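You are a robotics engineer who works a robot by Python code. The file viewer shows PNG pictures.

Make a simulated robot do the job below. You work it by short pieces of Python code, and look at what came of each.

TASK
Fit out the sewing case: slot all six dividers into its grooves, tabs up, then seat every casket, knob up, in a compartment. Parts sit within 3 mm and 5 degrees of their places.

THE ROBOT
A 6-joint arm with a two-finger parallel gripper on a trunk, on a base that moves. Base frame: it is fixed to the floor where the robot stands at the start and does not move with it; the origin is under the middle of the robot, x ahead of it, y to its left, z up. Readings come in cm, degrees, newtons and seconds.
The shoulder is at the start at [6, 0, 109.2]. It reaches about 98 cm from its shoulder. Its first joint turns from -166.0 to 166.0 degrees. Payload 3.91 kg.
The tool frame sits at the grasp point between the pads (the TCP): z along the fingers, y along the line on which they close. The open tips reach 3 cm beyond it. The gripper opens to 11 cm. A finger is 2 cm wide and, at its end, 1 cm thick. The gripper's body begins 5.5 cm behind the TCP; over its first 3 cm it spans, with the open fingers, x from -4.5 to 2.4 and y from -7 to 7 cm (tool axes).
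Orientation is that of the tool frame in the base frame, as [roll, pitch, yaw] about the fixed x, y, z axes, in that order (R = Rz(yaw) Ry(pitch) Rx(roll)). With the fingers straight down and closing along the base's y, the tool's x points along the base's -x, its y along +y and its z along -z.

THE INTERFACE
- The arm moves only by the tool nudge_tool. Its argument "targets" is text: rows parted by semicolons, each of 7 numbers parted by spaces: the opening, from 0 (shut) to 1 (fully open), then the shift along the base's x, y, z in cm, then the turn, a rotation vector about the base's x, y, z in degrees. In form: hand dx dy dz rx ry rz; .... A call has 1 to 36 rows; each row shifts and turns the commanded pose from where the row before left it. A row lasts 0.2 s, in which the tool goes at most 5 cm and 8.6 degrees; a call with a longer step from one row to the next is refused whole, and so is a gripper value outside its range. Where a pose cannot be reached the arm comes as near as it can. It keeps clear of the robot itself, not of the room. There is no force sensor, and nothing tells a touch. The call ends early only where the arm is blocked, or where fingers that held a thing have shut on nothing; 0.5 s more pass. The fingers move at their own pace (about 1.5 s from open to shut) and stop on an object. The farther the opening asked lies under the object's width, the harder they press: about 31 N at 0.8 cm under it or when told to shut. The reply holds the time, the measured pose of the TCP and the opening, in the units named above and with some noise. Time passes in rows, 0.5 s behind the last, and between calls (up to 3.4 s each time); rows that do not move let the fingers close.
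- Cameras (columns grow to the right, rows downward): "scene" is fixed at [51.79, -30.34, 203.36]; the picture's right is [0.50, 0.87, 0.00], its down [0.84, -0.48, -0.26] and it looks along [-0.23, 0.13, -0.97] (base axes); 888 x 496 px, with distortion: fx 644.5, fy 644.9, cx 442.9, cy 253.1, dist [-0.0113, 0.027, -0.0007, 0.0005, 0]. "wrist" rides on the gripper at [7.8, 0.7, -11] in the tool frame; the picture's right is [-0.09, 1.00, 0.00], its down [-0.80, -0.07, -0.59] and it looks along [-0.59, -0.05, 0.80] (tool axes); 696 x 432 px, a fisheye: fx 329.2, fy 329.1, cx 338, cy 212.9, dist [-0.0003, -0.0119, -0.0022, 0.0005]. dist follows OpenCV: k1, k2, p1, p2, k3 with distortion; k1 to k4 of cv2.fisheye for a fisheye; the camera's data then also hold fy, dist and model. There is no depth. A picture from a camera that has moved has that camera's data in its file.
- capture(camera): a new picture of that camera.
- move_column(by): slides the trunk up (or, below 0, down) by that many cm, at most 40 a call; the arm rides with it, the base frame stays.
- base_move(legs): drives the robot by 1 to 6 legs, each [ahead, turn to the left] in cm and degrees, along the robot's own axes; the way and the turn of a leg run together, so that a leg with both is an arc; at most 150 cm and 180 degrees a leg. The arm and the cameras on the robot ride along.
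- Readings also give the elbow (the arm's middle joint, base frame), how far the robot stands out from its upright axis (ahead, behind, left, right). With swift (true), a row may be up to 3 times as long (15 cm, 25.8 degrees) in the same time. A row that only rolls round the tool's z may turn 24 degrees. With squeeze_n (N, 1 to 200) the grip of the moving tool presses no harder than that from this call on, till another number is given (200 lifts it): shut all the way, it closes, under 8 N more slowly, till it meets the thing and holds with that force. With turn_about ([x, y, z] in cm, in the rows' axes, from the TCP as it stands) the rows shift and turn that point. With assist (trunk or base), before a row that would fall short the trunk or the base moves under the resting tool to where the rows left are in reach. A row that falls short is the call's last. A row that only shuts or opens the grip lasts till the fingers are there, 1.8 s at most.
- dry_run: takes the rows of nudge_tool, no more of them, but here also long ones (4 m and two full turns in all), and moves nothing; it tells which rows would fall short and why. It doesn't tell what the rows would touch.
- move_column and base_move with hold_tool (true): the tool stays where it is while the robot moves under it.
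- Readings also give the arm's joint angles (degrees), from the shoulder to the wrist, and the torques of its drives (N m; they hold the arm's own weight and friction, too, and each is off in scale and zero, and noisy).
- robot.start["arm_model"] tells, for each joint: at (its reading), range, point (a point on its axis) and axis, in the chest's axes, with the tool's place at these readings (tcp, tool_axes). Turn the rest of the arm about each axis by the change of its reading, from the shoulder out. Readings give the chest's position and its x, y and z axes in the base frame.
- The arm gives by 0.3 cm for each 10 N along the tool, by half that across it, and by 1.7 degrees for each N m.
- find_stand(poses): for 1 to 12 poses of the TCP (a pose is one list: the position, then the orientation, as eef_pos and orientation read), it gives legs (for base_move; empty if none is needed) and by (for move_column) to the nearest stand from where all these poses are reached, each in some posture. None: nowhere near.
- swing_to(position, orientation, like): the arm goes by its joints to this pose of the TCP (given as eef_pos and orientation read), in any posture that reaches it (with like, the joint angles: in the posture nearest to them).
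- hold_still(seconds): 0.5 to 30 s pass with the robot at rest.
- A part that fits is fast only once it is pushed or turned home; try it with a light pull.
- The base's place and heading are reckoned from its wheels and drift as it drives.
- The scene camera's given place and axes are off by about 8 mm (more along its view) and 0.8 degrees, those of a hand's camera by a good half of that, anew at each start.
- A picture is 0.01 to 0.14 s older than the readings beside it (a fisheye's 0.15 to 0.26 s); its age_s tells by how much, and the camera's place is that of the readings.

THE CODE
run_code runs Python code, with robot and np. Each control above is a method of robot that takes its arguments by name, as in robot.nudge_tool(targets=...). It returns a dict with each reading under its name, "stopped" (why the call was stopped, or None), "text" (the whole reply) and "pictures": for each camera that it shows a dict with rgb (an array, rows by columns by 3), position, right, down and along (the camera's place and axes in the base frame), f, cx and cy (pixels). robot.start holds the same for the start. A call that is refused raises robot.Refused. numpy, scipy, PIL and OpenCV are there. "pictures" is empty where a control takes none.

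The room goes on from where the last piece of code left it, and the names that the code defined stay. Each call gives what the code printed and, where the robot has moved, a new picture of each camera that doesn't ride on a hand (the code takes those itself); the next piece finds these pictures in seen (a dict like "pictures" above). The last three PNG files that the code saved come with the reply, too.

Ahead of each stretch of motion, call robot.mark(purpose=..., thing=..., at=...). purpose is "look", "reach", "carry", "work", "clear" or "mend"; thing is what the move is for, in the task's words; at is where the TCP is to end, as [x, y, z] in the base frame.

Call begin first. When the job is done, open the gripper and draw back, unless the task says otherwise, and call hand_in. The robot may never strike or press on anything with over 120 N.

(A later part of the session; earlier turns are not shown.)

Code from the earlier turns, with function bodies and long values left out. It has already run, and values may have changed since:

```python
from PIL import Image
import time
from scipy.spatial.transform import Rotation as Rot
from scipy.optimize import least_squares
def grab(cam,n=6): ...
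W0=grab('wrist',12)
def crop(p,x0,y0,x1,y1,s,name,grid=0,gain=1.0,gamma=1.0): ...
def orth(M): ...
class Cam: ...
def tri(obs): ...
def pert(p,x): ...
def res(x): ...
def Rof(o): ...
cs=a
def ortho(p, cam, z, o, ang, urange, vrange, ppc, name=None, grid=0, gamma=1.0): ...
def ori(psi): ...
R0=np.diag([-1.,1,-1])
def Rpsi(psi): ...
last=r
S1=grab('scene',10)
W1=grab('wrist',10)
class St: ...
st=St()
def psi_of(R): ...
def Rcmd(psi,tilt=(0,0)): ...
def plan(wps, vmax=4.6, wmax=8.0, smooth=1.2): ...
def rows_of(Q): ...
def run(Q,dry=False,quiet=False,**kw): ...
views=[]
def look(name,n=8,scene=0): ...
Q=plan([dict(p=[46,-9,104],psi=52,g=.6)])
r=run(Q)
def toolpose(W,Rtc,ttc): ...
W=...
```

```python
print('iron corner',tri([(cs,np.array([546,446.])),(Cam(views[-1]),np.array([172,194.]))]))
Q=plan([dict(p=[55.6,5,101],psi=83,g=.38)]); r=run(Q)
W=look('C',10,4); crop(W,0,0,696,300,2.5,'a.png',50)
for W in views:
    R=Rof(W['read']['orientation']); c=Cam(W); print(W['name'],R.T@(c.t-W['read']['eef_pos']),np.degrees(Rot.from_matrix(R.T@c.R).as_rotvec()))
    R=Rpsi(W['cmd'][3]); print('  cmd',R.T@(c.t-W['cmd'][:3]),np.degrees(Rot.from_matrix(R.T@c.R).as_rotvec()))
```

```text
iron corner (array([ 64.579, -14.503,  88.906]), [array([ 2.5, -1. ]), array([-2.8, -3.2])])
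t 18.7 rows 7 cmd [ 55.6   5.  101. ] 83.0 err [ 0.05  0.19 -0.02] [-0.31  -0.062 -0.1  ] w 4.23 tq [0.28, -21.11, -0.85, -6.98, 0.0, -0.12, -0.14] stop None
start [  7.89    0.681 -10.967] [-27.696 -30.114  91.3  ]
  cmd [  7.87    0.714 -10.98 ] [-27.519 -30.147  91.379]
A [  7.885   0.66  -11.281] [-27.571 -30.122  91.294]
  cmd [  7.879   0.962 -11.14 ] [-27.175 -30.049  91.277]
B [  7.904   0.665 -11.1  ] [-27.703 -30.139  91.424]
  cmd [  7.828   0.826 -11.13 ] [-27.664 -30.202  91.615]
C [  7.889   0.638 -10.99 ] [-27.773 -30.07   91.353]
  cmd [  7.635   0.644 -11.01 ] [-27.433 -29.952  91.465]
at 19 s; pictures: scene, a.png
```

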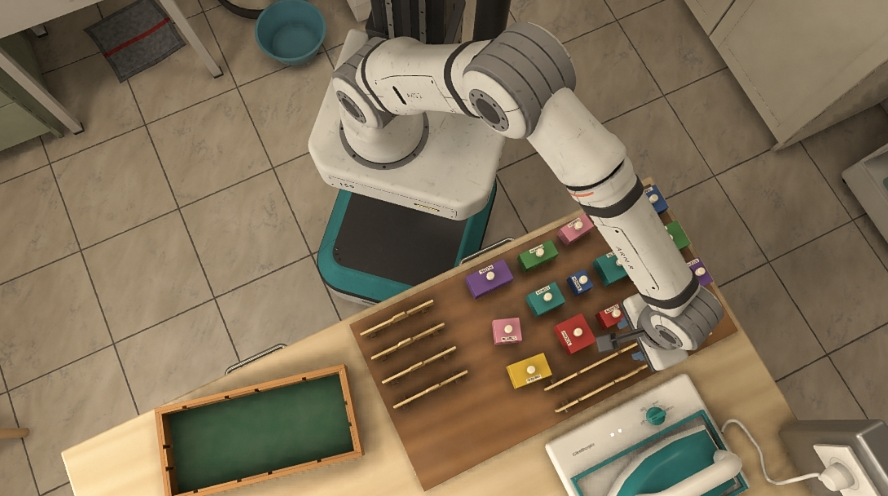

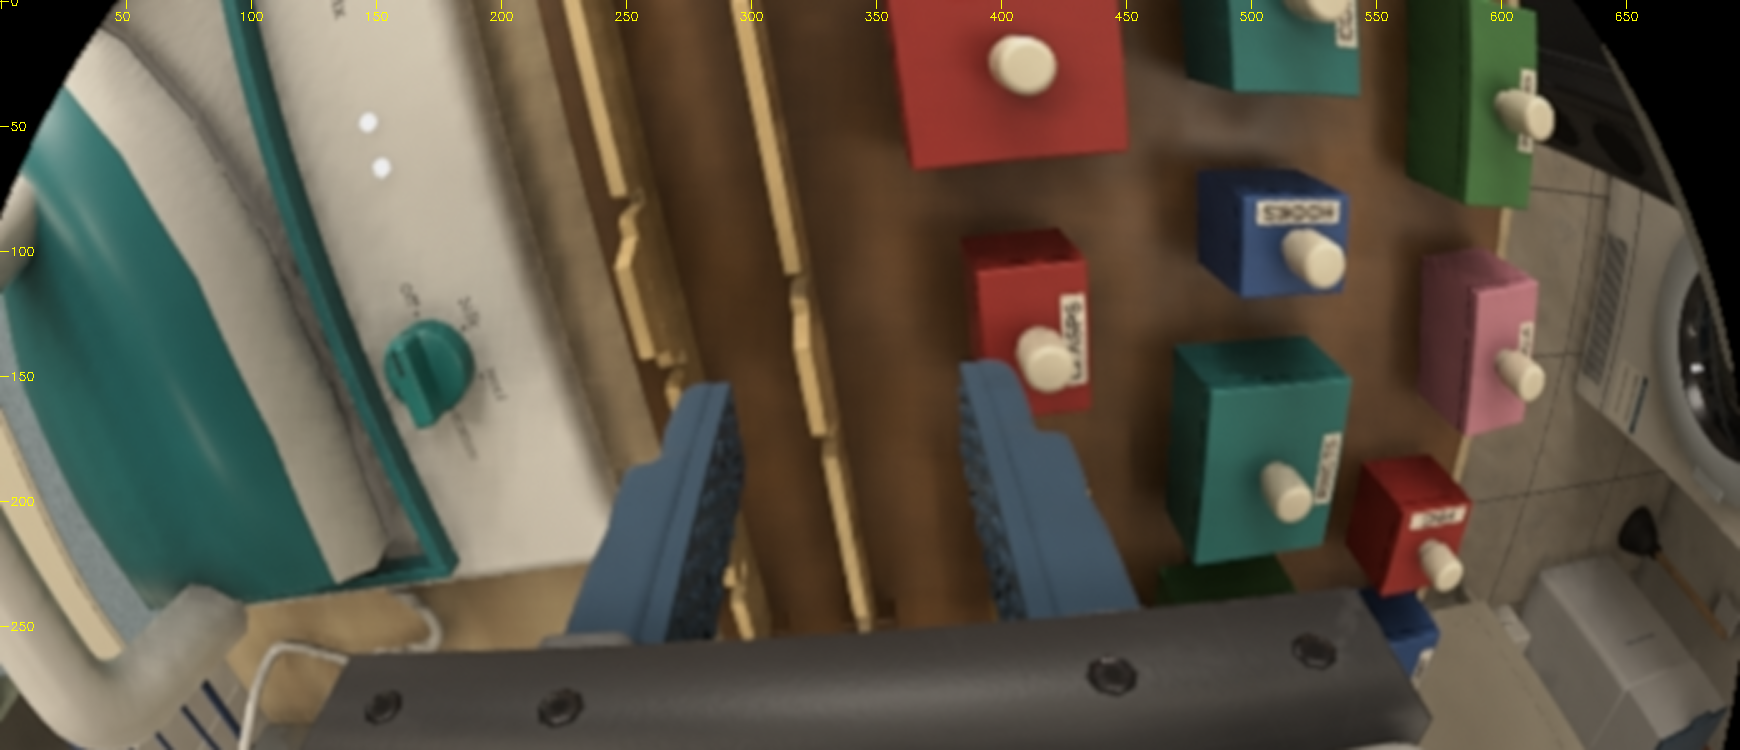

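```python
lib=r'''
import numpy as np, cv2
from scipy.spatial.transform import Rotation as Rot
from scipy import ndimage as ndi
def rv(x): return Rot.from_rotvec(np.radians(x)).as_matrix()
def frame(ang):
    A=np.radians(ang); c,s=np.cos(A),np.sin(A)
    return np.array([[c,-s,0],[s,c,0],[0,0,1.]])   # local x = v (across), local y = u (along)
def loop(pts): return [(pts[i],pts[(i+1)%len(pts)]) for i in range(len(pts))]
def boxedges(lo,hi,bottom=True):
    c=[(lo[0],lo[1]),(hi[0],lo[1]),(hi[0],hi[1]),(lo[0],hi[1])]
    E=loop([(x,y,hi[2]) for x,y in c])+[((x,y,lo[2]),(x,y,hi[2])) for x,y in c]; w=[1]*4+[.7]*4
    if bottom: E+=loop([(x,y,lo[2]) for x,y in c]); w+=[.3]*4
    return E,w
def geom(name,P):
    # local edges, weights, boxes
    if name=='case':
        a,b,t,H,g,d=P['Lv'],P['Lu'],P['tw'],P['Hc'],P['gw']/2,P['gd']; us=[P['u%d'%i] for i in range(4)]; vs=[P['v0'],P['v1']]; Ho=P['Ho']
        E,w=boxedges((-a-t,-b-t,-Ho),(a+t,b+t,0)); c=[(-a,-b)]
        for v in vs: c+=[(v-g,-b),(v-g,-b-d),(v+g,-b-d),(v+g,-b)]
        c+=[(a,-b)]
        for u in us: c+=[(a,u-g),(a+d,u-g),(a+d,u+g),(a,u+g)]
        c+=[(a,b)]
        for v in vs[::-1]: c+=[(v+g,b),(v+g,b+d),(v-g,b+d),(v-g,b)]
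        c+=[(-a,b)]
        for u in us[::-1]: c+=[(-a,u+g),(-a-d,u+g),(-a-d,u-g),(-a,u-g)]
        E+=loop([(x,y,0) for x,y in c])+[((x,y,-H),(x,y,0)) for x,y in c]+loop([(x,y,-H) for x,y in c]); w+=[1]*len(c)+[.3]*len(c)+[.3]*len(c)
        B=[((-a-t,-b-t,-Ho),(-a-d,b+t,0)),((a+d,-b-t,-Ho),(a+t,b+t,0)),((-a-t,-b-t,-Ho),(a+t,-b-d,0)),((-a-t,b+d,-Ho),(a+t,b+t,0)),((-a-t,-b-t,-Ho),(a+t,b+t,-H))]
        e=[-b-t]+[x for u in us for x in(u-g,u+g)]+[b+t]
        for i in range(0,10,2): B+=[((-a-t,e[i],-Ho),(-a,e[i+1],0)),((a,e[i],-Ho),(a+t,e[i+1],0))]
        e=[-a-t]+[x for u in vs for x in(u-g,u+g)]+[a+t]
        for i in range(0,6,2): B+=[((e[i],-b-t,-Ho),(e[i+1],-b,0)),((e[i],b,-Ho),(e[i+1],b+t,0))]
    elif name=='board':
        lo=(-P['ba'],-P['bb'],-.3); hi=(P['ba'],P['bb'],0); E,w=boxedges(lo,hi); w=[.5]*4+[0]*8; B=[(lo,hi)]
    elif name[0] in 'LS':
        t=P['th']/2; H=P['Hd']; g=P['sw']/2; T=H+P['Ht']
        if name[0]=='L':
            L=P['LL']; us=[P['u%d'%i] for i in range(4)]; m=(us[1]+us[2])/2+P['Lto']; k=P['Ltab']/2; c=[(-L,0),(-L,H)]
            for i,u in enumerate(us):
                c+=[(u-g,H),(u-g,H/2),(u+g,H/2),(u+g,H)]
                if i==1: c+=[(m-k,H),(m-k,T),(m+k,T),(m+k,H)]
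            c+=[(L,H),(L,0)]; e=[-L]+[x for u in us for x in(u-g,u+g)]+[L]; B=[((-t,-L,0),(t,L,H/2))]
        else:
            L=P['SL']; us=[P['v0'],P['v1']]; m=(us[0]+us[1])/2+P['Sto']; k=P['Stab']/2; c=[(-L,0),(-L,H),(m-k,H),(m-k,T),(m+k,T),(m+k,H),(L,H),(L,0)]
            for u in us[::-1]: c+=[(u+g,0),(u+g,H/2),(u-g,H/2),(u-g,0)]
            e=[-L]+[x for u in us for x in(u-g,u+g)]+[L]; B=[((-t,-L,H/2),(t,L,H))]
        B+=[((-t,e[i],0),(t,e[i+1],H)) for i in range(0,len(e),2)]+[((-t,m-k,0),(t,m+k,T))]
        E=loop([(-t,y,z) for y,z in c])+loop([(t,y,z) for y,z in c])+[((-t,y,z),(t,y,z)) for y,z in c]
        w=[1 if min(p[2],q[2])>H-.01 else .3 for p,q in E]
    else:
        a,b,H=P[name+'.a']/2,P[name+'.b']/2,P['Hk']; E,w=boxedges((-a,-b,0),(a,b,H)); r=P['kr']; T=H+P['kh']
        B=[((-a,-b,0),(a,b,H)),((-r-.1,-r-.1,H),(r+.1,r+.1,T+.1))]
    return np.array(E,float),np.array(w,float),np.array(B,float)
def hits(o,D,B,eps=.03):
    # o (3), D (n,3) to the points, boxes B (m,2,3): is the way blocked
    with np.errstate(all='ignore'):
        t0=(B[None,:,0]+eps-o)/D[:,None]; t1=(B[None,:,1]-eps-o)/D[:,None]
    a=np.minimum(t0,t1).max(-1); b=np.maximum(t0,t1).min(-1)
    return ((a<b)&(b>0)&(a<1)).any(1)
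'''
exec(lib)
Rtc=rv([-27.69,-30.11,91.34]); ttc=np.array([7.85,0.67,-11.0])
P={}; SIG={}; P0={}
def setp(k,v,s): P[k]=float(v); P0[k]=float(v); SIG[k]=s
def six(k): return np.array([P[k+'.'+c] for c in ('x','y','z','rx','ry','rz')])
def set6(k,v,sp,sr):
    sp=np.broadcast_to(sp,3); sr=np.broadcast_to(sr,3)
    for c,x,s_ in zip(('x','y','z','rx','ry','rz'),v,np.r_[sp,sr]): setp(k+'.'+c,x,s_)
set6('he',np.zeros(6),.5,.6)
# scene camera in the reckoned frame
c0=Cam(W0); c1=Cam(W1)
Rz=rv([0,0,.5]); tsh=np.array([23.46,-39.93,0])-Rz@np.array([23.02,-40.47,0])+[.1,-.1,0]
cS=Cam(S1); set6('sc',np.r_[Rz@cs.t+tsh-cS.t,np.degrees(Rot.from_matrix(Rz@cs.R@cS.R.T).as_rotvec())],2,2)
def tool_of(W):
    if 'Rt' not in W: W['Rt'],W['tt']=toolpose(W,Rtc,ttc)
    k='w'+W['name']
    if k+'.x' not in P: set6(k,np.zeros(6),.05,.07)
    x=six(k); return rv(x[3:])@W['Rt'],W['tt']+x[:3]
def cam_of(W):
    if W['model']!='fisheye':
        x=six('sc'); return Cam(W,rv(x[3:])@cS.R,cS.t+x[:3])
    R,t=tool_of(W); h=six('he'); return Cam(W,R@rv(h[3:])@Rtc,t+R@(ttc+h[:3]))
for W in views: tool_of(W)
V={W['name']:W for W in views}; S1['name']='S1'; V['S1']=S1
pts={'kpurple':{'S1':(490,275.5),'start':(556.3,151),'A':(532,173),'B':(465,19.5)},
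'kblue':{'S1':(653.3,198),'start':(667.5,164),'A':(664,226),'B':(577,275)},
'kpearl':{'S1':(508,328.5),'start':(531.5,205.5),'B':(337,86)},
'kred':{'S1':(577.7,331.5),'start':(568,232.5),'B':(367.5,224),'C':(410.5,26.5)},
'kgreen':{'S1':(539.5,251.8),'A':(589,194),'B':(526,129.5),'C':(613.5,47)},
'kpink':{'S1':(578.3,224.5),'A':(629,199),'B':(566,191),'C':(610,152)},
'kpins':{'S1':(620,213.7),'A':(647,218),'B':(569,245),'C':(578,229)},
'board':{'S1':(348.8,324.7),'start':(384,104.5),'A':(285,55)},
'c1':{'S1':(343.7,363.6),'start':(361,160),'A':(231,128)},
'c0':{'S1':(153.8,408.6),'start':(139.5,128.3),'A':(12,56)},
'board2':{'S1':(424,490.5),'B':(51.5,44.5)}}
fk=[k for k in P]; X0=np.array([tri([(cam_of(V[v]),np.array(uv)) for v,uv in d.items()])[0] for d in pts.values()])
def res(x):
    for k,v in zip(fk,x): P[k]=v
    X=x[len(fk):].reshape(-1,3); C={v:cam_of(V[v]) for v in V}
    return np.concatenate([[(P[k]-P0[k])/SIG[k] for k in fk]]+[(C[v].proj(Xi)-uv)/.7 for Xi,d in zip(X,pts.values()) for v,uv in d.items()])
o=least_squares(res,np.r_[[P[k] for k in fk],X0.ravel()],loss='soft_l1'); res(o.x)
print(six('he'),six('sc'))
for k,d in pts.items(): print(k,*tri([(cam_of(V[v]),np.array(uv)) for v,uv in d.items()]))
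ortho(S1,cam_of(S1),90.7,(0,0),0,(-16,30),(28,66),32,'b.png',2)
ortho(S1,cam_of(S1),90.7,(0,0),0,(-76,-16),(24,56),25,'a.png',2)
print(W1['img'][250:266,300:304].mean(1)[:,1]); print(S1['img'][440:441,150:166,0].mean(0))
```

```text
[ 0.242  0.069 -0.093 -0.177 -0.054  0.902] [ 0.68  -0.386 -1.334  1.243 -0.124  0.513]
kpurple [34.585 -8.761 93.462] [array([ 0. , -0.4]), array([0.2, 0. ]), array([-0.6,  0.1]), array([-0.3,  0. ])]
kblue [36.674 24.177 93.708] [array([ 0. , -0.1]), array([0.4, 0.5]), array([-0.6, -0.5]), array([ 0.4, -0.1])]
kpearl [ 44.153 -10.876  93.542] [array([-0. ,  0.3]), array([ 0.4, -0.2]), array([-0.3, -0.4])]
kred [50.364 -0.896 94.002] [array([-0. ,  0.1]), array([ 0.2, -0.9]), array([-0.8,  1.7]), array([-0.2, -1.4])]
kgreen [35.224  0.964 93.664] [array([ 0.2, -0.1]), array([-0. ,  0.4]), array([-0. , -0.9]), array([-0.1,  0. ])]
kpink [34.32   9.632 93.598] [array([0.1, 0.1]), array([0., 0.]), array([-0.1, -0.4]), array([0.2, 0.4])]
kpins [36.253 17.216 93.686] [array([-0.1,  0.1]), array([0. , 0.2]), array([ 0.1, -0.6]), array([-0.1,  0.6])]
board [ 29.273 -34.212  88.283] [array([-0. , -0.1]), array([-0.2, -0.1]), array([0.2, 0.5])]
c1 [ 35.54  -37.912  92.305] [array([-0.3,  0. ]), array([-0.1,  0.4]), array([ 0.9, -0.2])]
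c0 [ 26.898 -68.483  91.952] [array([0.5, 0.5]), array([0. , 0.5]), array([-0.2, -1.3])]
board2 [ 60.067 -36.055  88.508] [array([-0.2, -0.1]), array([0. , 0.2])]
[183.125 182.45  183.15  180.825 160.825 115.175  65.875  35.475  30.05   32.225  33.1    33.35   33.925  33.975  34.45   34.775]
[238.7 236.1 232.3 229.8 228.3 228.1 231.7 239.  203.6 205.9 207.7 197.8 198.5 207.6 165.1  80.2]
at 19 s; pictures: b.png, a.png
```

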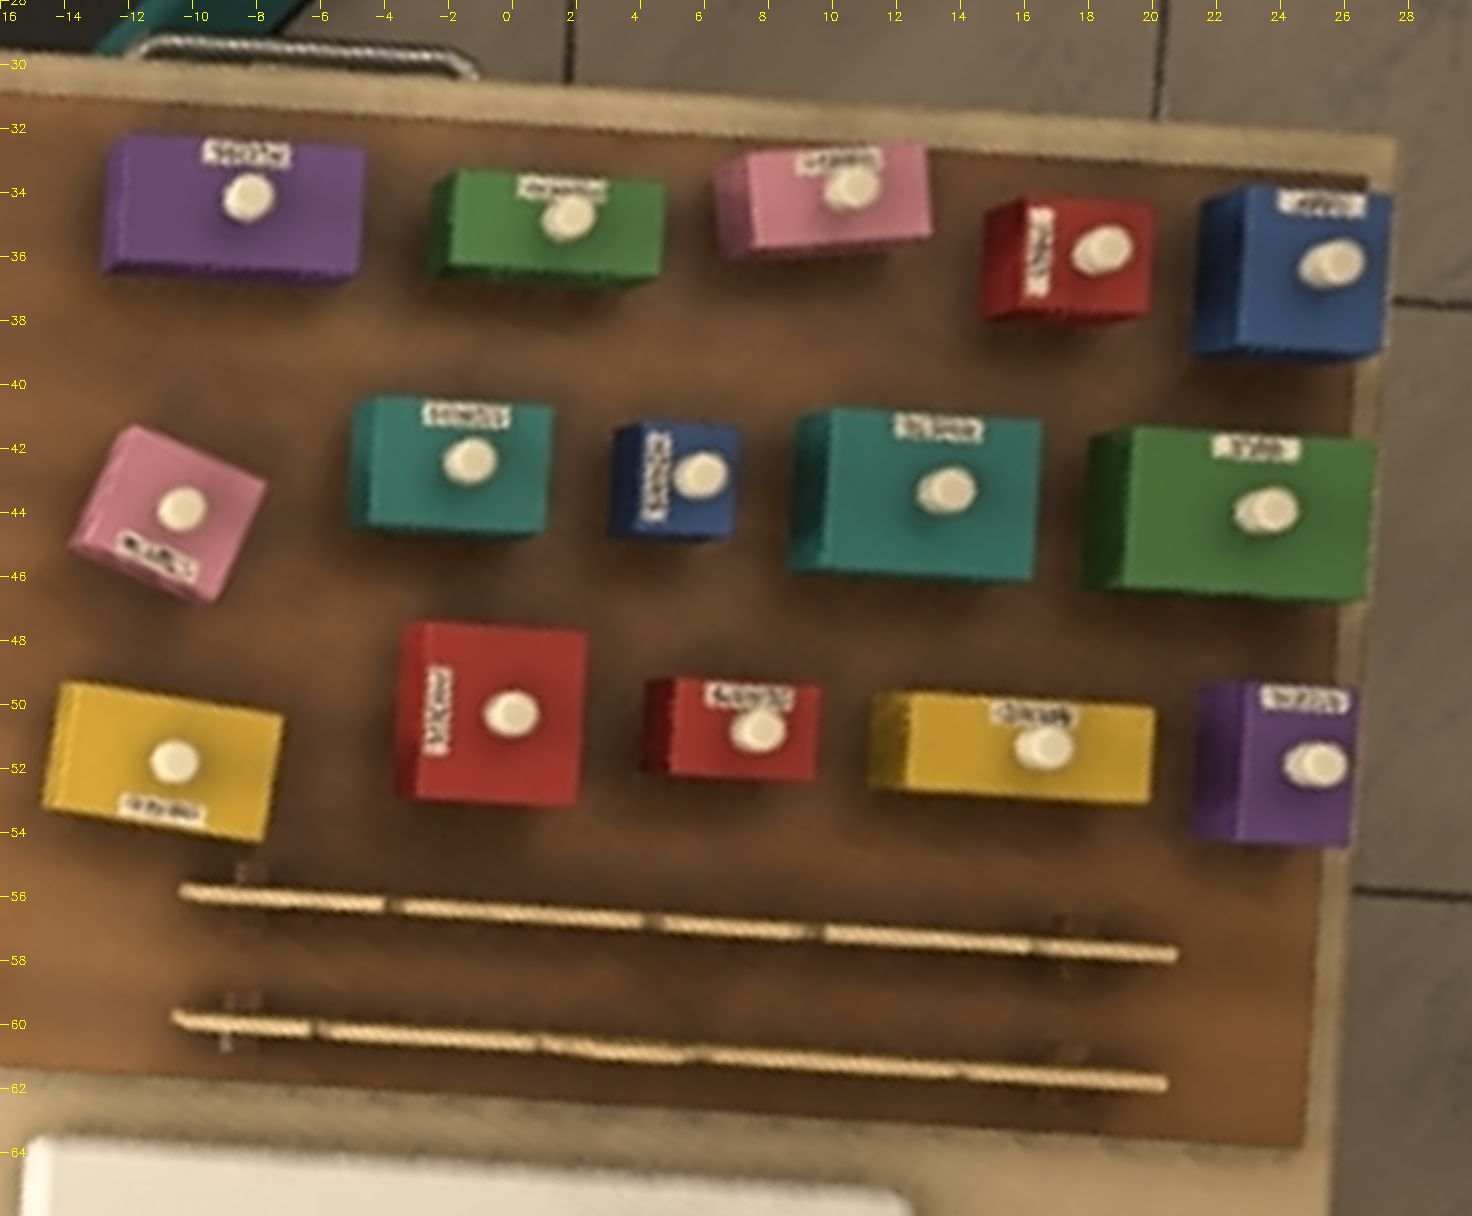

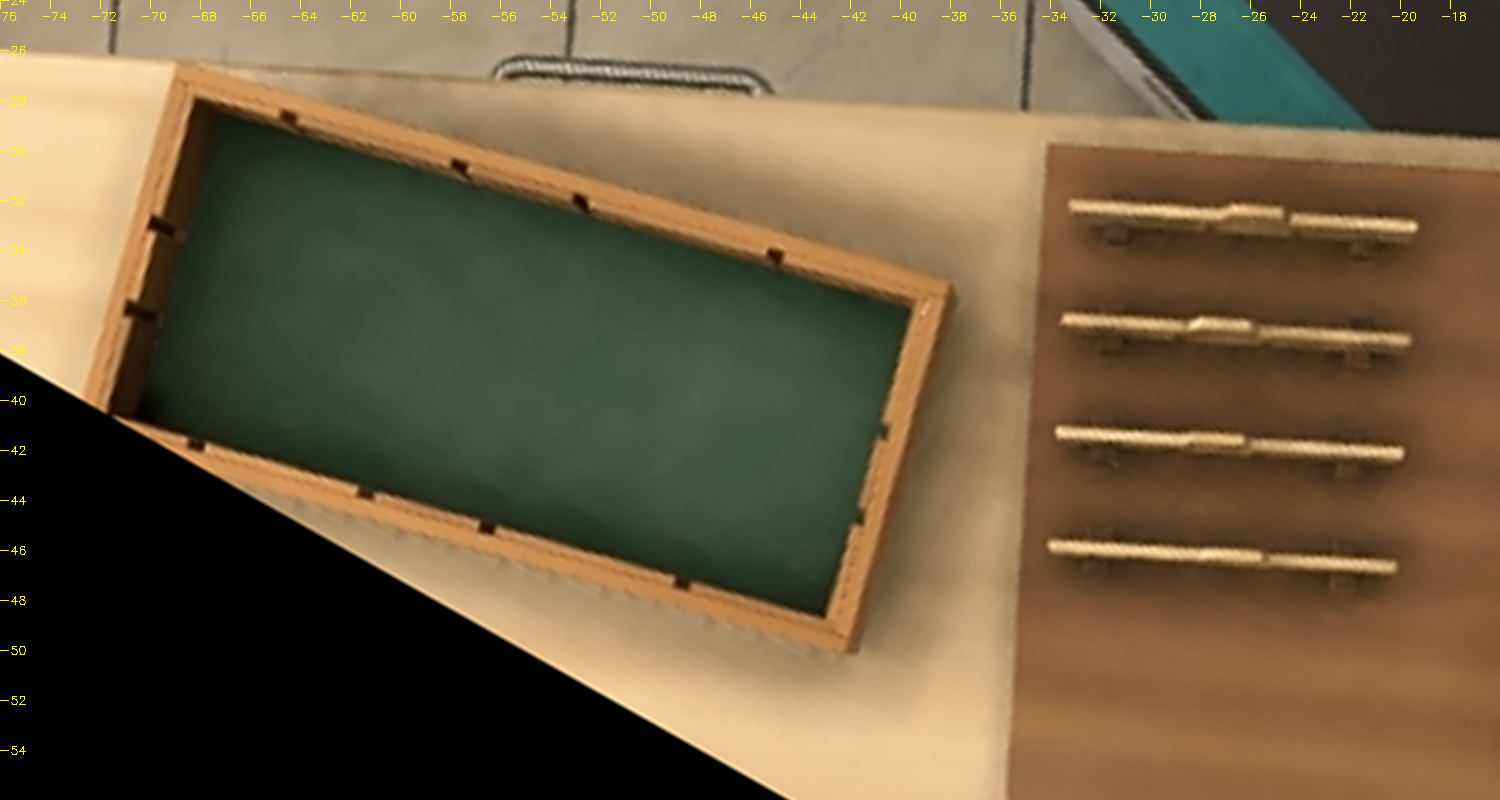

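```python
cs=cam_of(S1)
def fromB(px,z): px=np.array(px,float); return cs.atz(cs.proj(np.stack([28+px[...,1]/32,-16+px[...,0]/32,0*px[...,0]+90.7],-1)),z)
def fromA(px,z): px=np.array(px,float); return cs.atz(cs.proj(np.stack([24+px[...,1]/25,-76+px[...,0]/25,0*px[...,0]+90.7],-1)),z)
KQ={'Kfloss':[(126,134),(367,149),(359,274),(118,259)],'Kribbon':[(456,168),(667,181),(661,276),(451,264)],'Kchalk':[(746,155),(925,142),(933,235),(753,248)],
'Kpins':[(1026,196),(1155,202),(1150,311),(1021,305)],'Kblue':[(1246,187),(1392,193),(1384,349),(1238,342)],'Kpearls':[(134,424),(268,483),(217,599),(83,540)],
'Kcords':[(375,395),(555,405),(548,531),(368,521)],'Khooks':[(644,421),(742,425),(738,534),(640,530)],'Krivets':[(833,408),(1044,418),(1036,578),(825,567)],
'Kgreen':[(1134,428),(1378,441),(1369,600),(1126,587)],'Kbeads':[(74,682),(285,714),(266,842),(54,810)],'Kbigred':[(421,621),(589,631),(579,808),(411,798)],
'Kclasps':[(674,678),(823,686),(818,782),(669,774)],'Kyellow':[(912,693),(1157,706),(1152,804),(906,790)],'Kpurple':[(1247,682),(1362,687),(1354,846),(1239,841)]}
for k,v,s_ in [('zb',88.4,2),('Hk',3.4,1),('kr',.7,.001),('kh',1.8,.001),('th',.4,.2),('Hd',3.2,1),('Ht',1.8,1),('sw',.65,.2),('gw',.6,.2),('gd',.5,.2),('tw',1.1,.3),('Hc',3.4,1),('Ho',4.2,1),('Lto',0,.1),('Sto',0,.1),('Ltab',2.6,.4),('Stab',2.2,.4)]: setp(k,v,s_)
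def angof(d): return np.degrees(np.arctan2(-d[0],d[1]))
for k,q in KQ.items():
    X=fromB(q,91.8); c=X.mean(0); eu=(X[1]-X[0]+X[2]-X[3])/2; ev=(X[3]-X[0]+X[2]-X[1])/2
    setp(k+'.a',np.linalg.norm(ev),1); setp(k+'.b',np.linalg.norm(eu),1); set6(k+'@0',[c[0],c[1],0,0,0,angof(eu)],[2,2,0],[0,0,10])
for k,f,q in [('L1',fromB,[(1178,956),(180,891)]),('L2',fromB,[(173,1018),(1168,1085)]),('S1',fromA,[(1070,206),(1418,227)]),('S2',fromA,[(1411,341),(1062,319)]),('S3',fromA,[(1404,454),(1056,432)]),('S4',fromA,[(1048,546),(1397,568)])]:
    X=f(q,91.6); c=X.mean(0); set6(k+'@0',[c[0],c[1],0,0,0,angof(X[1]-X[0])],[2,2,0],[0,.5,10]); setp(k[0]+'L',np.linalg.norm(X[1]-X[0])/2,1)
X=fromA([(196,98),(913,305),(825,617),(108,412)],92.2); c=X.mean(0); eu=(X[1]-X[0]+X[2]-X[3])/2; ev=(X[3]-X[0]+X[2]-X[1])/2
setp('Lu',np.linalg.norm(eu)/2,1); setp('Lv',np.linalg.norm(ev)/2,1); set6('case@0',[c[0],c[1],3.8,0,0,angof(eu)],[2,2,2],[0,0,10]); F=frame(angof(eu))
for i,q in enumerate([(289,118),(459,165),(580,201),(775,256)]): setp('u%d'%i,((fromA(q,92.2)-c)@F)[1],1)
for i,q in enumerate([(157,223),(133,309)]): setp('v%d'%i,((fromA(q,92.2)-c)@F)[0],1)
X=np.array([fromA((1047,143),88.4),fromB((1368,176),88.4),fromB((1304,1146),88.4)]); c=(X[0]+X[2])/2
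setp('bb',np.linalg.norm(X[1]-X[0])/2,1); setp('ba',np.linalg.norm(X[1]-X[2])/2,1); set6('board@0',[c[0],c[1],0,0,0,angof(X[1]-X[0])],[2,2,0],[0,0,10])
DIV=['L1','L2','S1','S2','S3','S4']
state={k:k+'@0' for k in ['case','board']+DIV+list(KQ)}
del V['S1']; S1['name']='scene0'; V['scene0']=S1
for W in V.values(): W['state']=dict(state)
lib2=r'''
def objpose(key,W=None):
    x=six(key); tag=key.split('@')[1]
    Rl=frame(x[5])@rv([x[3],x[4],0])
    if tag[0]=='h':      # held: given in the upright hand frame (x = -tool x, y = tool y, z up)
        R,t=tool_of(W.get('wrist',W)); Rh=R@R0; return Rh@Rl,t+Rh@x[:3]
    if tag[0]=='c':      # in the case frame, on its floor
        R,t=objpose((W['state'] if W else state)['case']); return R@Rl,t+R@(x[:3]-[0,0,P['Hc']])
    return Rl,x[:3]+[0,0,P['zb']]
def handboxes(w,m=.2):
    B=[]
    for sg in (1,-1):
        for lo,hi in [((-1-m,w/2-m,-1),(1+m,w/2+1.15+m,3+m)),((-1.25-m,w/2-m,-6),(1.25+m,w/2+1.9+m,.2+m))]:
            y=sorted([sg*lo[1],sg*hi[1]]); B.append(((lo[0],y[0],lo[2]),(hi[0],y[1],hi[2])))
    return np.array(B)
def segdist(o,X,a,b):
    ts=np.linspace(0,1,25)[:,None]; Q=a+(b-a)*ts-o; D=X-o; D=D/np.linalg.norm(D,axis=1,keepdims=True)
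    return np.sqrt(np.maximum((Q*Q).sum(1)[None]-(D@Q.T)**2,0)).min(1)
def visible(W,cam,X,G):
    uv=cam.proj(X); h,w=W['rgb'].shape[:2]
    ok=(uv[:,0]>4)&(uv[:,0]<w-5)&(uv[:,1]>4)&(uv[:,1]<h-5)
    if cam.fish:
        ok&=np.hypot(uv[:,0]-cam.cx,uv[:,1]-cam.cy)<358
        ok&=uv[:,1]<np.interp(uv[:,0],[0,80,105,135,170,340,545,580,620,696],[432,380,305,256,253,249,231,280,360,432])
        R,t=tool_of(W); ok&=~hits((cam.t-t)@R,(X-cam.t)@R,handboxes(W['read']['width']))
    elif 'wrist' in W:
        R,t=tool_of(W['wrist']); rd=W['wrist']['read']
        ok&=~hits((cam.t-t)@R,(X-cam.t)@R,np.r_[handboxes(rd['width'],.4),[((-5,-7.5,-13),(3.5,7.5,-5)),((-7.5,-3,-17),(0,3,-8)),((0,-2.5,-15),(10.5,3.5,-9))]])
        wr=t-R[:,2]*20.5; el=np.array(rd['elbow'])
        ok&=(segdist(cam.t,X,t-R[:,2]*12,wr)>7.5)&(segdist(cam.t,X,wr,el+[0,0,6])>8)
    for name,(Ro,to,E,wt,B) in G.items():
        if name=='board': continue
        i=np.where(ok)[0]
        if len(i): ok[i]&=~hits((cam.t-to)@Ro,(X[i]-cam.t)@Ro,B,.01)
    return ok
def samples(W,step=3.,only=None):
    cam=cam_of(W); G={n:objpose(k,W)+geom(n,P) for n,k in W['state'].items()}; out={}
    for n,(Ro,to,E,wt,B) in G.items():
        Ew=E@Ro.T+to; ln=np.linalg.norm(cam.proj(Ew[:,0])-cam.proj(Ew[:,1]),axis=1); cnt=np.clip(np.round(ln/step),1,300).astype(int)
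        ei=np.repeat(np.arange(len(E)),cnt); tt=np.concatenate([(np.arange(c)+.5)/c for c in cnt])
        X=Ew[ei,0]+(Ew[ei,1]-Ew[ei,0])*tt[:,None]; ok=visible(W,cam,X,G); ei,tt,X=ei[ok],tt[ok],X[ok]
        if not len(ei): continue
        uv=cam.proj(X); d=cam.proj(X+(Ew[ei,1]-Ew[ei,0])*1e-4)-uv; d/=np.linalg.norm(d,axis=1,keepdims=True)+1e-15
        out[n]=dict(ei=ei,t=tt,uv=uv,d=d,w=wt[ei],ln=ln[ei])
    return out
from scipy.spatial import cKDTree
def measure(W,rng=3.,only=None):
    S=samples(W,2.0); A=np.concatenate([s['uv'] for s in S.values()]); AD=np.concatenate([s['d'] for s in S.values()]); AW=np.concatenate([s['w'] for s in S.values()]); tree=cKDTree(A); M={}
    fish=W['model']=='fisheye'; gap=3.2 if fish else 1.9; off=np.arange(-rng-1,rng+1.01,.25)
    for n,s in S.items():
        if only and n not in only: continue
        nr=np.stack([-s['d'][:,1],s['d'][:,0]],1); prof=0
        for a in (-.8,0,.8):
            m=(s['uv'][:,None]+off[None,:,None]*nr[:,None]+a*s['d'][:,None]).astype(np.float32)
            prof=prof+cv2.remap(W['img'],m[...,0],m[...,1],cv2.INTER_CUBIC)/3
        g=np.linalg.norm(ndi.gaussian_filter1d(prof,2.,axis=1,order=1,mode='nearest'),axis=2)*4
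        keep=[];q=[];ww=[]; nb=tree.query_ball_point(s['uv'],2*rng+2)
        for i in range(len(g)):
            if s['w'][i]==0 or s['ln'][i]<1.8: continue
            j=np.array(nb[i]); dd=A[j]-s['uv'][i]; dn=dd@nr[i]; sel=(abs(dd@s['d'][i])<1.6)&(abs(AD[j]@s['d'][i])>.6)&(abs(dn)>.15)
            dn=dn[sel]; ow=AW[j][sel]; f=1.
            close=abs(dn)<gap
            if close.any():
                if s['w'][i]<1 or (ow[close]>=1).any(): continue
                f=.35
            far=dn[~close]; lo=max(-rng,far[far<0].max()/2 if (far<0).any() else -9); hi=min(rng,far[far>0].min()/2 if (far>0).any() else 9)
            gi=g[i]; pk=np.where((gi[1:-1]>gi[:-2])&(gi[1:-1]>=gi[2:])&(off[1:-1]>=lo)&(off[1:-1]<=hi))[0]+1
            if not len(pk): continue
            k=pk[np.argmax(gi[pk]*np.exp(-.5*(off[pk]/(rng*.8))**2))]
            if gi[k]<5: continue
            if n[0]=='K' and prof[i,max(0,k-10):k+11].min(1).max()>155: continue   # label or knob
            x=off[k]+.25*.5*(gi[k-1]-gi[k+1])/(gi[k-1]-2*gi[k]+gi[k+1])
            keep.append(i); q.append(s['uv'][i]+x*nr[i]); ww.append(f*s['w'][i]*min(1,gi[k]/22))
        if keep: M[n]=dict(ei=s['ei'][keep],t=s['t'][keep],q=np.array(q),n=nr[keep],w=np.array(ww))
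    W['M']=M; return M
class Spy(dict):
    def __getitem__(s,k): s.used.add(k); return dict.__getitem__(s,k)
def block(W,n):
    m=W['M'][n]; Ro,to=objpose(W['state'][n],W); E=geom(n,P)[0][m['ei']]
    X=(E[:,0]+(E[:,1]-E[:,0])*m['t'][:,None])@Ro.T+to
    return ((cam_of(W).proj(X)-m['q'])*m['n']).sum(1)
def solve(Ws,free=None,it=3,sig=.7,c=.5,extra=()):
    blocks=[(lambda W=W,n=n:block(W,n),W['M'][n]['w']/sig,c) for W in Ws for n in W['M']]+[(f,1.,3.) for f in extra]; deps=[]
    for f,_,_ in blocks: P.used=set(); f(); deps.append([k for k in P.used if SIG[k]>0 and (free is None or free(k))])
    ks=sorted(set(sum(deps,[]))); ix={k:i for i,k in enumerate(ks)}; sg=np.array([SIG[k] for k in ks])
    for _ in range(it):
        H=np.diag(1/sg**2); g=np.array([P[k]-P0[k] for k in ks])/sg**2; allr=[]
        for (f,w,cc),d in zip(blocks,deps):
            if not d: continue
            r=f(); J=np.empty((len(r),len(d))); allr.append(r)
            for j,k in enumerate(d): v=P[k]; P[k]=v+1e-4; J[:,j]=(f()-r)/1e-4; P[k]=v
            ww=w**2/(1+(r/cc)**2); i=[ix[k] for k in d]; H[np.ix_(i,i)]+=J.T@(J*ww[:,None]); g[i]+=J.T@(ww*r)
        dx=-np.linalg.solve(H,g)
        for k,v in zip(ks,dx): P[k]+=v
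    SD.update(zip(ks,np.sqrt(np.diag(np.linalg.inv(H))))); allr=np.concatenate(allr)
    return len(allr),round(float(np.median(abs(allr))),3)
def overlay(W,x0,y0,x1,y1,s,name,gamma=.85,meas=False):
    c=crop(W,x0,y0,x1,y1,s,name,gamma=gamma)
    for n,m in samples(W,1.5).items():
        for u,v in (m['uv']-[x0,y0]+.5)*s-.5:
            if 0<=u<c.shape[1]-1 and 0<=v<c.shape[0]-1: c[int(round(v)),int(round(u))]=(0,255,255) if '@h' not in W['state'][n] else (255,0,255)
            if s>3: cv2.circle(c,(int(round(u)),int(round(v))),1,(0,255,255) if '@h' not in W['state'][n] else (255,0,255),-1)
    if meas:
        for n,m in W['M'].items():
            for u,v in (m['q']-[x0,y0]+.5)*s-.5: cv2.circle(c,(int(round(u)),int(round(v))),1,(255,0,0),-1)
    Image.fromarray(c).save(name); return c
'''
exec(lib2); P=Spy(P); P.used=set(); SD={}
t=time.time()
for rng in (4,3,3,2):
    for W in V.values(): measure(W,rng)
    print(solve(list(V.values()),c=rng/3,it=2),time.time()-t)
def show(keys): print('  '.join('%s %.3f±%.3f'%(k,P[k],SD.get(k,0)) for k in keys))
show([k for k in P if '.' not in k]); print(six('he'),six('sc'))
for W in views: print(W['name'],six('w'+W['name']))
overlay(V['A'],0,30,696,300,2.6,'a.png'); overlay(V['C'],200,0,640,270,4,'b.png'); overlay(S1,140,170,750,496,3,'c.png');
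```

```text
(9495, 0.213) 1.4471063613891602
(9414, 0.162) 2.828892230987549
(9332, 0.161) 4.483450651168823
(9273, 0.159) 6.322989225387573
zb 88.805±0.484  Hk 3.351±0.044  kr 0.700±0.001  kh 1.800±0.001  th 0.429±0.004  Hd 2.793±0.046  Ht 1.413±0.035  sw 0.688±0.026  gw 0.673±0.031  gd 0.411±0.020  tw 1.101±0.007  Hc 2.909±0.078  Ho 4.434±0.062  Lto -0.026±0.027  Sto -0.030±0.035  Ltab 2.733±0.054  Stab 1.938±0.045  LL 15.466±0.102  SL 6.911±0.027  Lu 14.706±0.044  Lv 6.497±0.021  u0 -11.009±0.053  u1 -4.038±0.031  u2 0.939±0.025  u3 8.913±0.038  v0 -1.240±0.034  v1 2.258±0.047  bb 31.115±0.895  ba 15.344±0.083
[ 0.118  0.147 -0.068  0.009 -0.005  0.85 ] [-0.44  -0.079 -1.316  1.087 -0.707  0.53 ]
start [-0.009  0.038  0.046 -0.035 -0.028  0.171]
A [ 0.056 -0.031 -0.03   0.081 -0.051 -0.315]
B [-0.076 -0.047 -0.087 -0.08   0.073  0.061]
C [ 0.029  0.042  0.071  0.007 -0.04   0.071]
at 19 s; pictures: a.png, b.png, c.png
```

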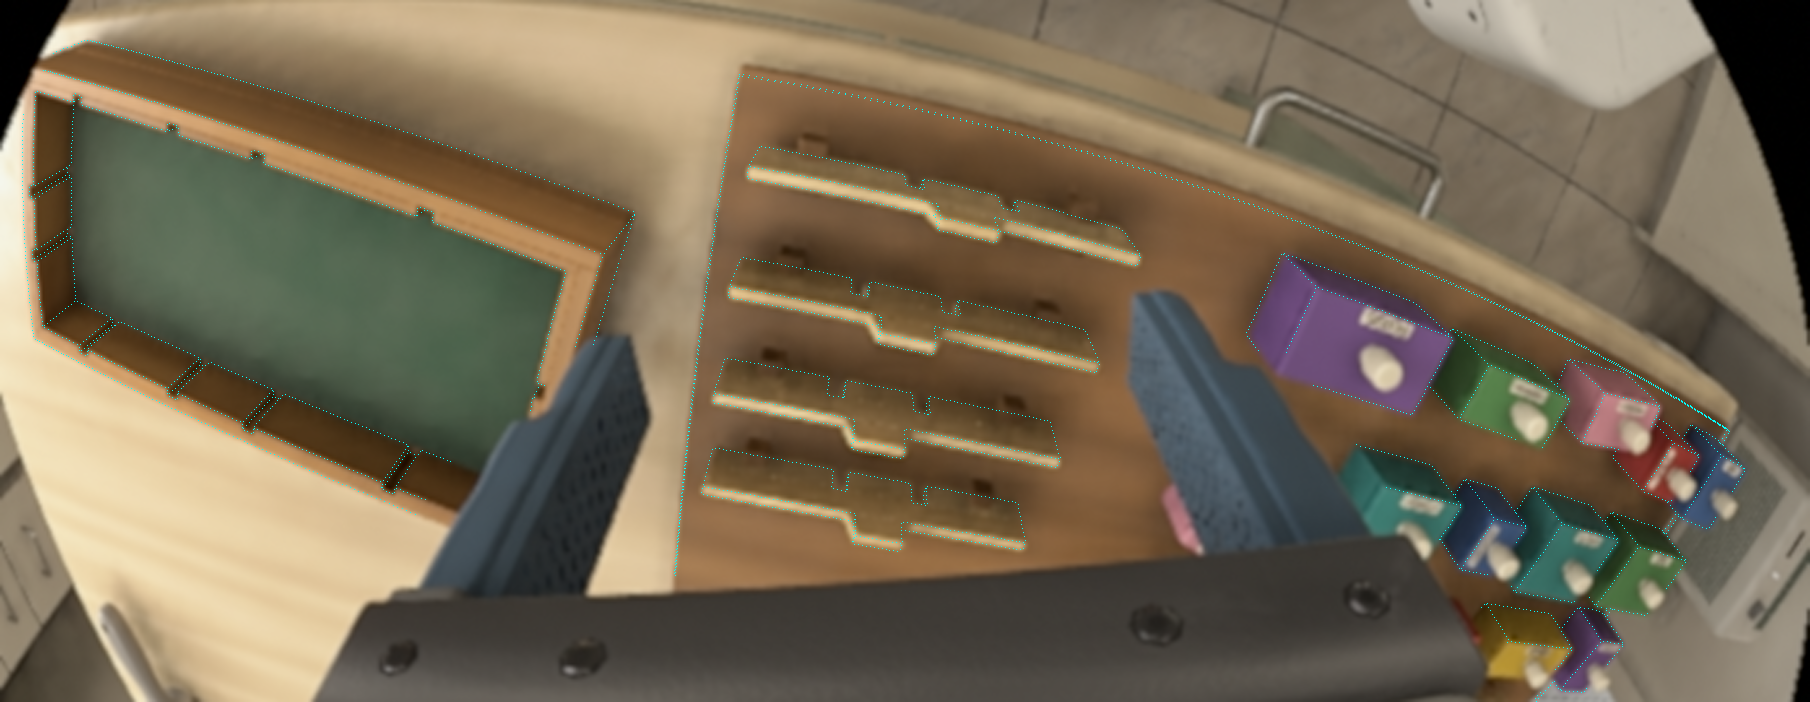

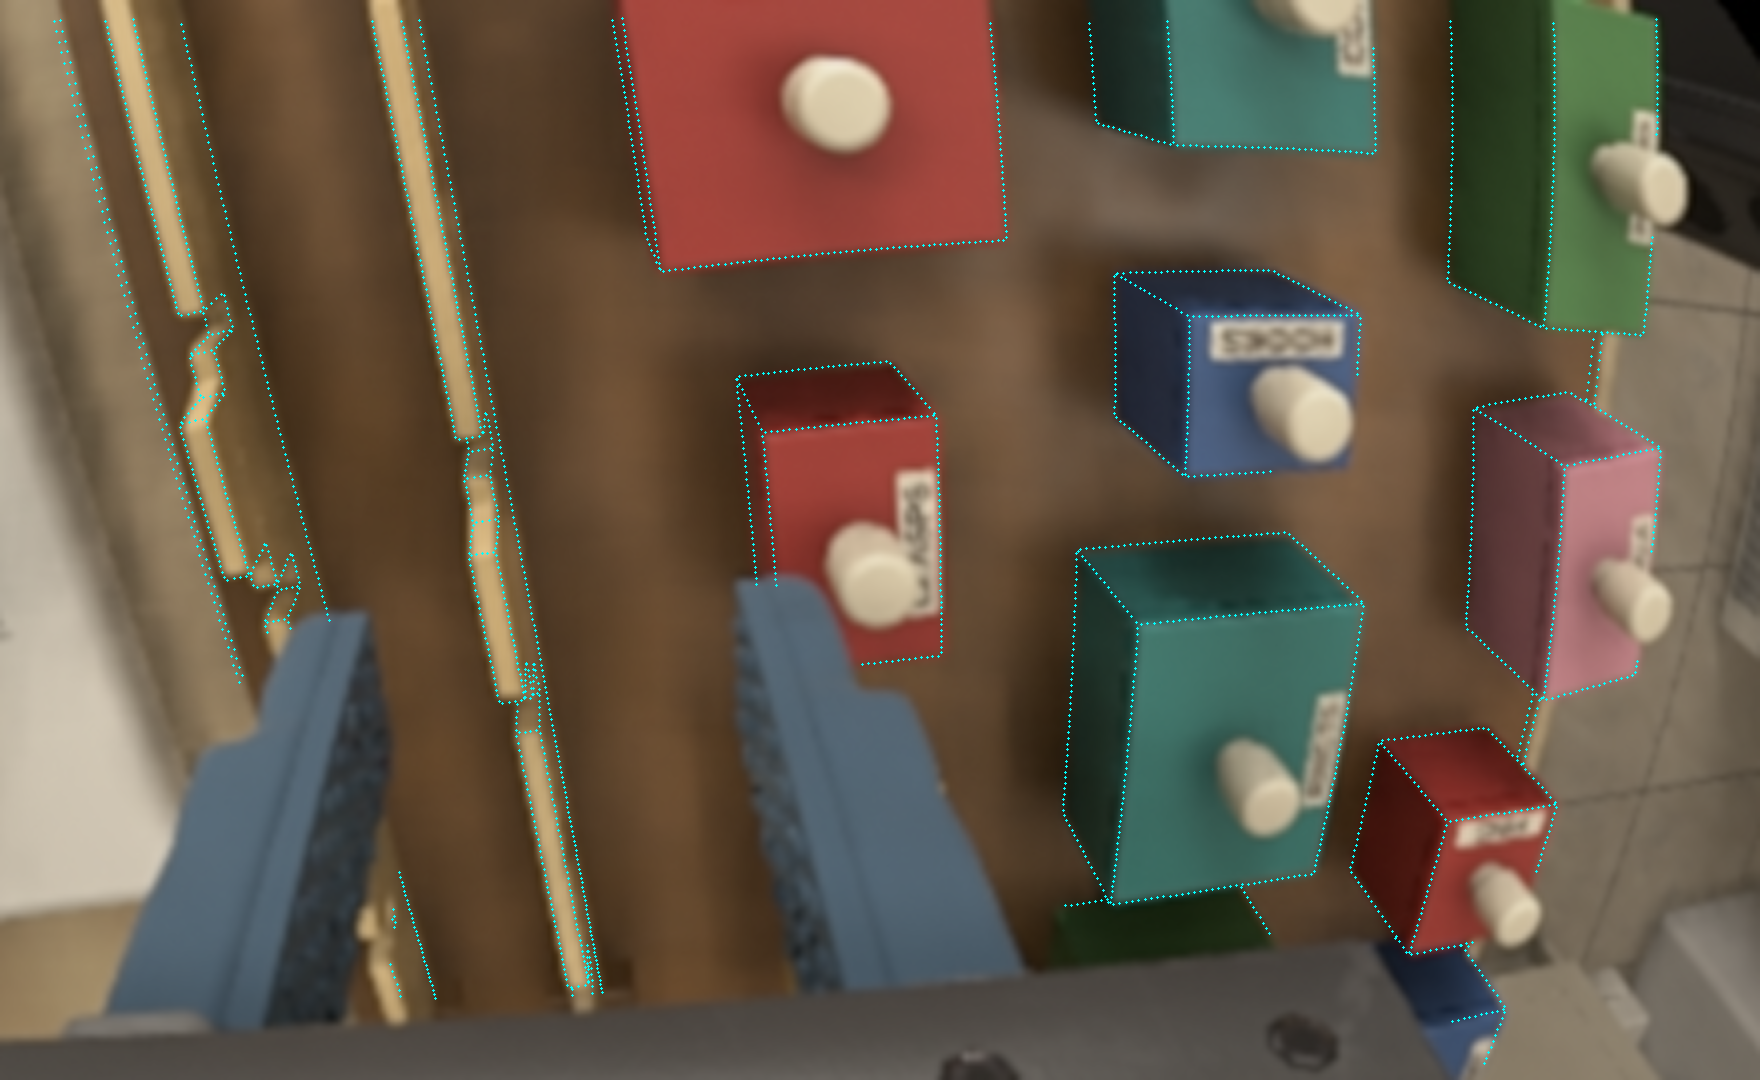

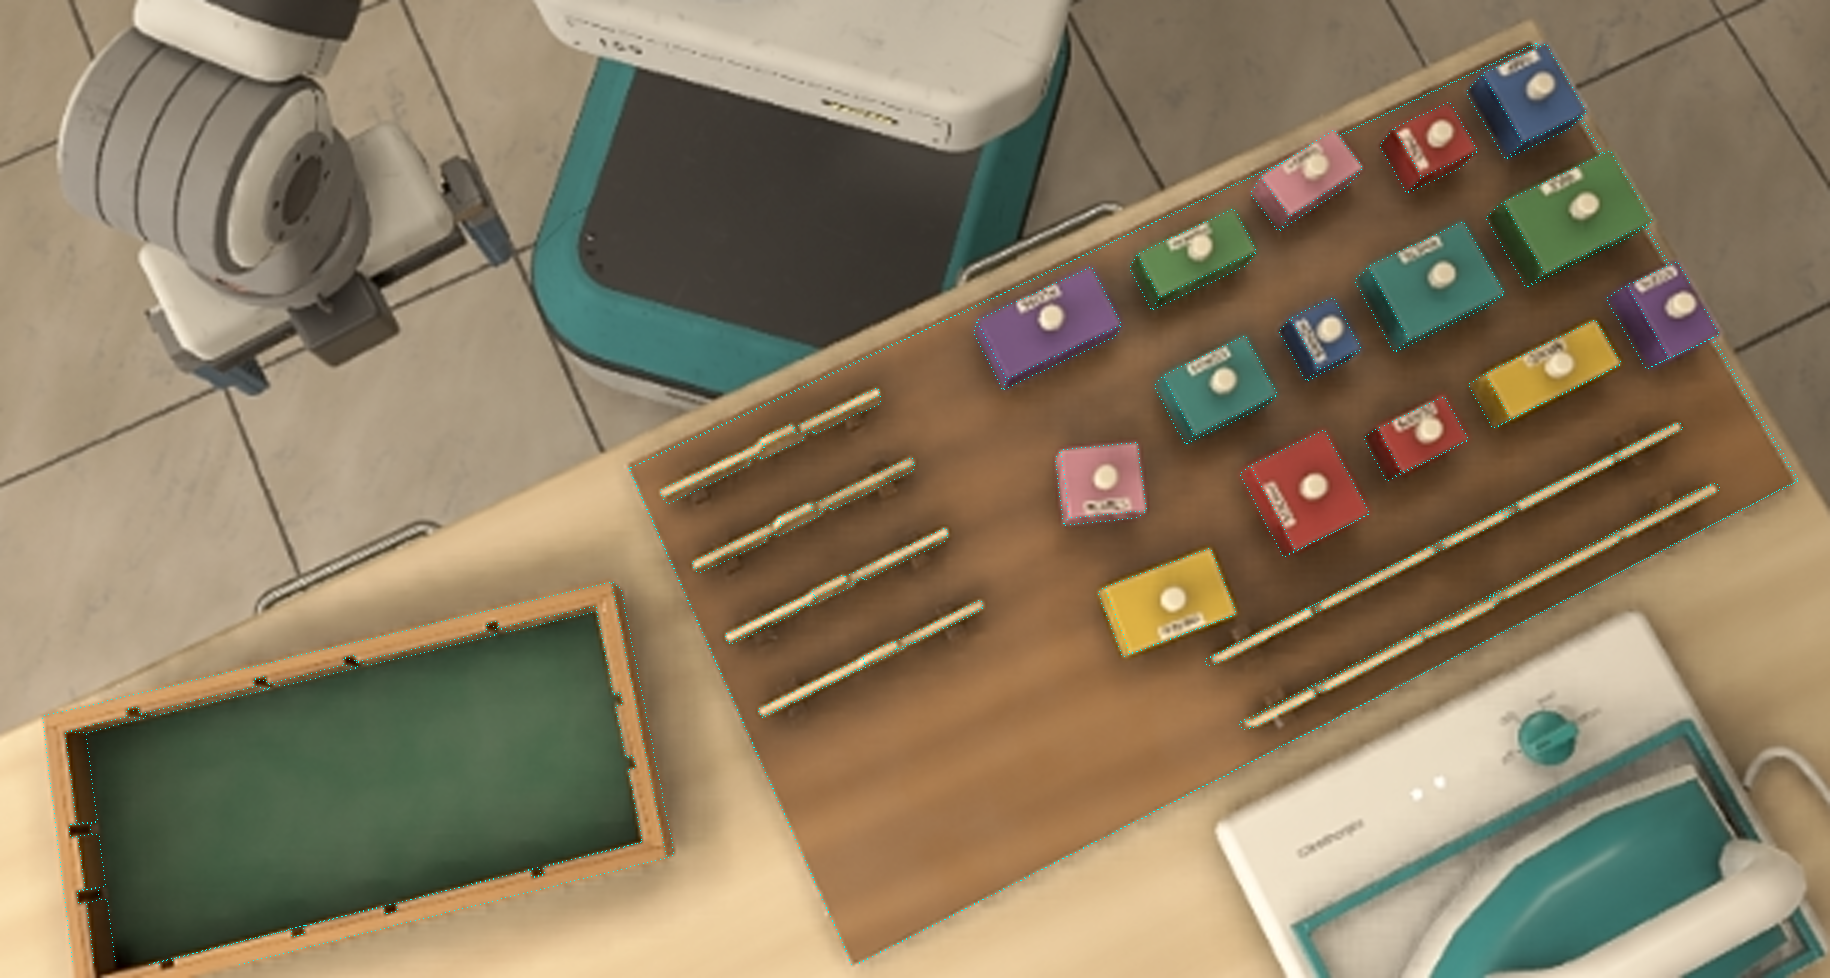

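```python
Wc=grab('wrist',8); print(Wc['allpos'][[0,-1]],V['C']['allpos'][[0,-1]],Wc['right']-V['C']['right'],Wc['along']-V['C']['along'],Wc['age_s'])
def shift(a,b,box):
    x0,y0,x1,y1=box; A=a['img'][y0:y1,x0:x1]; B=b['img'][y0:y1,x0:x1]; M=(A+B)/2
    gx=ndi.gaussian_filter(M,(1,1,0),order=(0,1,0)).ravel(); gy=ndi.gaussian_filter(M,(1,1,0),order=(1,0,0)).ravel()
    return np.linalg.lstsq(np.c_[gx,gy,ndi.gaussian_filter(M,(1,1,0)).ravel()],ndi.gaussian_filter(A-B,(1,1,0)).ravel(),rcond=None)[0]
for box in [(350,0,460,130),(460,60,560,230),(130,30,270,150)]: print(shift(V['C'],Wc,box))
set6('board@0',six('board@0'),[2,2,1],[0,0,10])
for W in views:
    for c in ('rx','ry','rz'): SIG['w'+W['name']+'.'+c]=.12
for rng in (5,4,4,3,3,3,2.5,2.5,2,2):
    for W in V.values(): measure(W,rng)
    print(solve(list(V.values()),c=rng/3,it=3),end=' ')
print(); show([k for k in P if '.' not in k]); print(six('he'),six('sc'),six('board@0'),six('case@0'))
for W in views: print(W['name'],six('w'+W['name']))
overlay(V['A'],0,30,696,300,2.6,'a.png'); overlay(V['B'],40,0,640,280,3,'b.png'); overlay(S1,140,290,480,496,5,'c.png');
```

```text
[[ 54.03  -2.5  112.01]
 [ 54.03  -2.5  112.01]] [[ 54.03  -2.5  112.01]
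 [ 54.03  -2.5  112.01]] [-0.  0.  0.] [0. 0. 0.] 0.21
[-0.001 -0.    -0.025]
[-0.001  0.001 -0.026]
[ 0.002  0.002 -0.024]
(9378, 0.161) (9338, 0.159) (9325, 0.158) (9306, 0.153) (9337, 0.154) (9309, 0.153) (9335, 0.152) (9323, 0.151) (9298, 0.15) (9316, 0.149) 
zb 88.781±0.485  Hk 3.358±0.043  kr 0.700±0.001  kh 1.800±0.001  th 0.429±0.004  Hd 2.796±0.045  Ht 1.296±0.020  sw 0.681±0.026  gw 0.675±0.032  gd 0.412±0.020  tw 1.104±0.007  Hc 2.910±0.078  Ho 4.436±0.062  Lto -0.028±0.025  Sto -0.018±0.037  Ltab 2.720±0.043  Stab 2.021±0.049  LL 15.463±0.103  SL 6.911±0.027  Lu 14.723±0.045  Lv 6.503±0.021  u0 -11.014±0.053  u1 -4.037±0.031  u2 0.942±0.025  u3 8.919±0.038  v0 -1.251±0.040  v1 2.257±0.047  bb 30.974±0.601  ba 15.437±0.372
[ 0.051  0.142 -0.057  0.028  0.025  0.749] [-0.388  0.175 -1.31   0.982 -0.714  0.631] [46.827 -4.246 -0.172  0.     0.    -3.468] [ 38.635 -55.149   3.717   0.      0.    -15.813]
start [-0.012  0.034  0.049 -0.029 -0.069  0.148]
A [ 0.053 -0.025 -0.035  0.088 -0.084 -0.347]
B [-0.064 -0.045 -0.081 -0.132  0.127  0.074]
C [ 0.022  0.038  0.068  0.003 -0.055  0.095]
at 19 s; pictures: a.png, b.png, c.png
```

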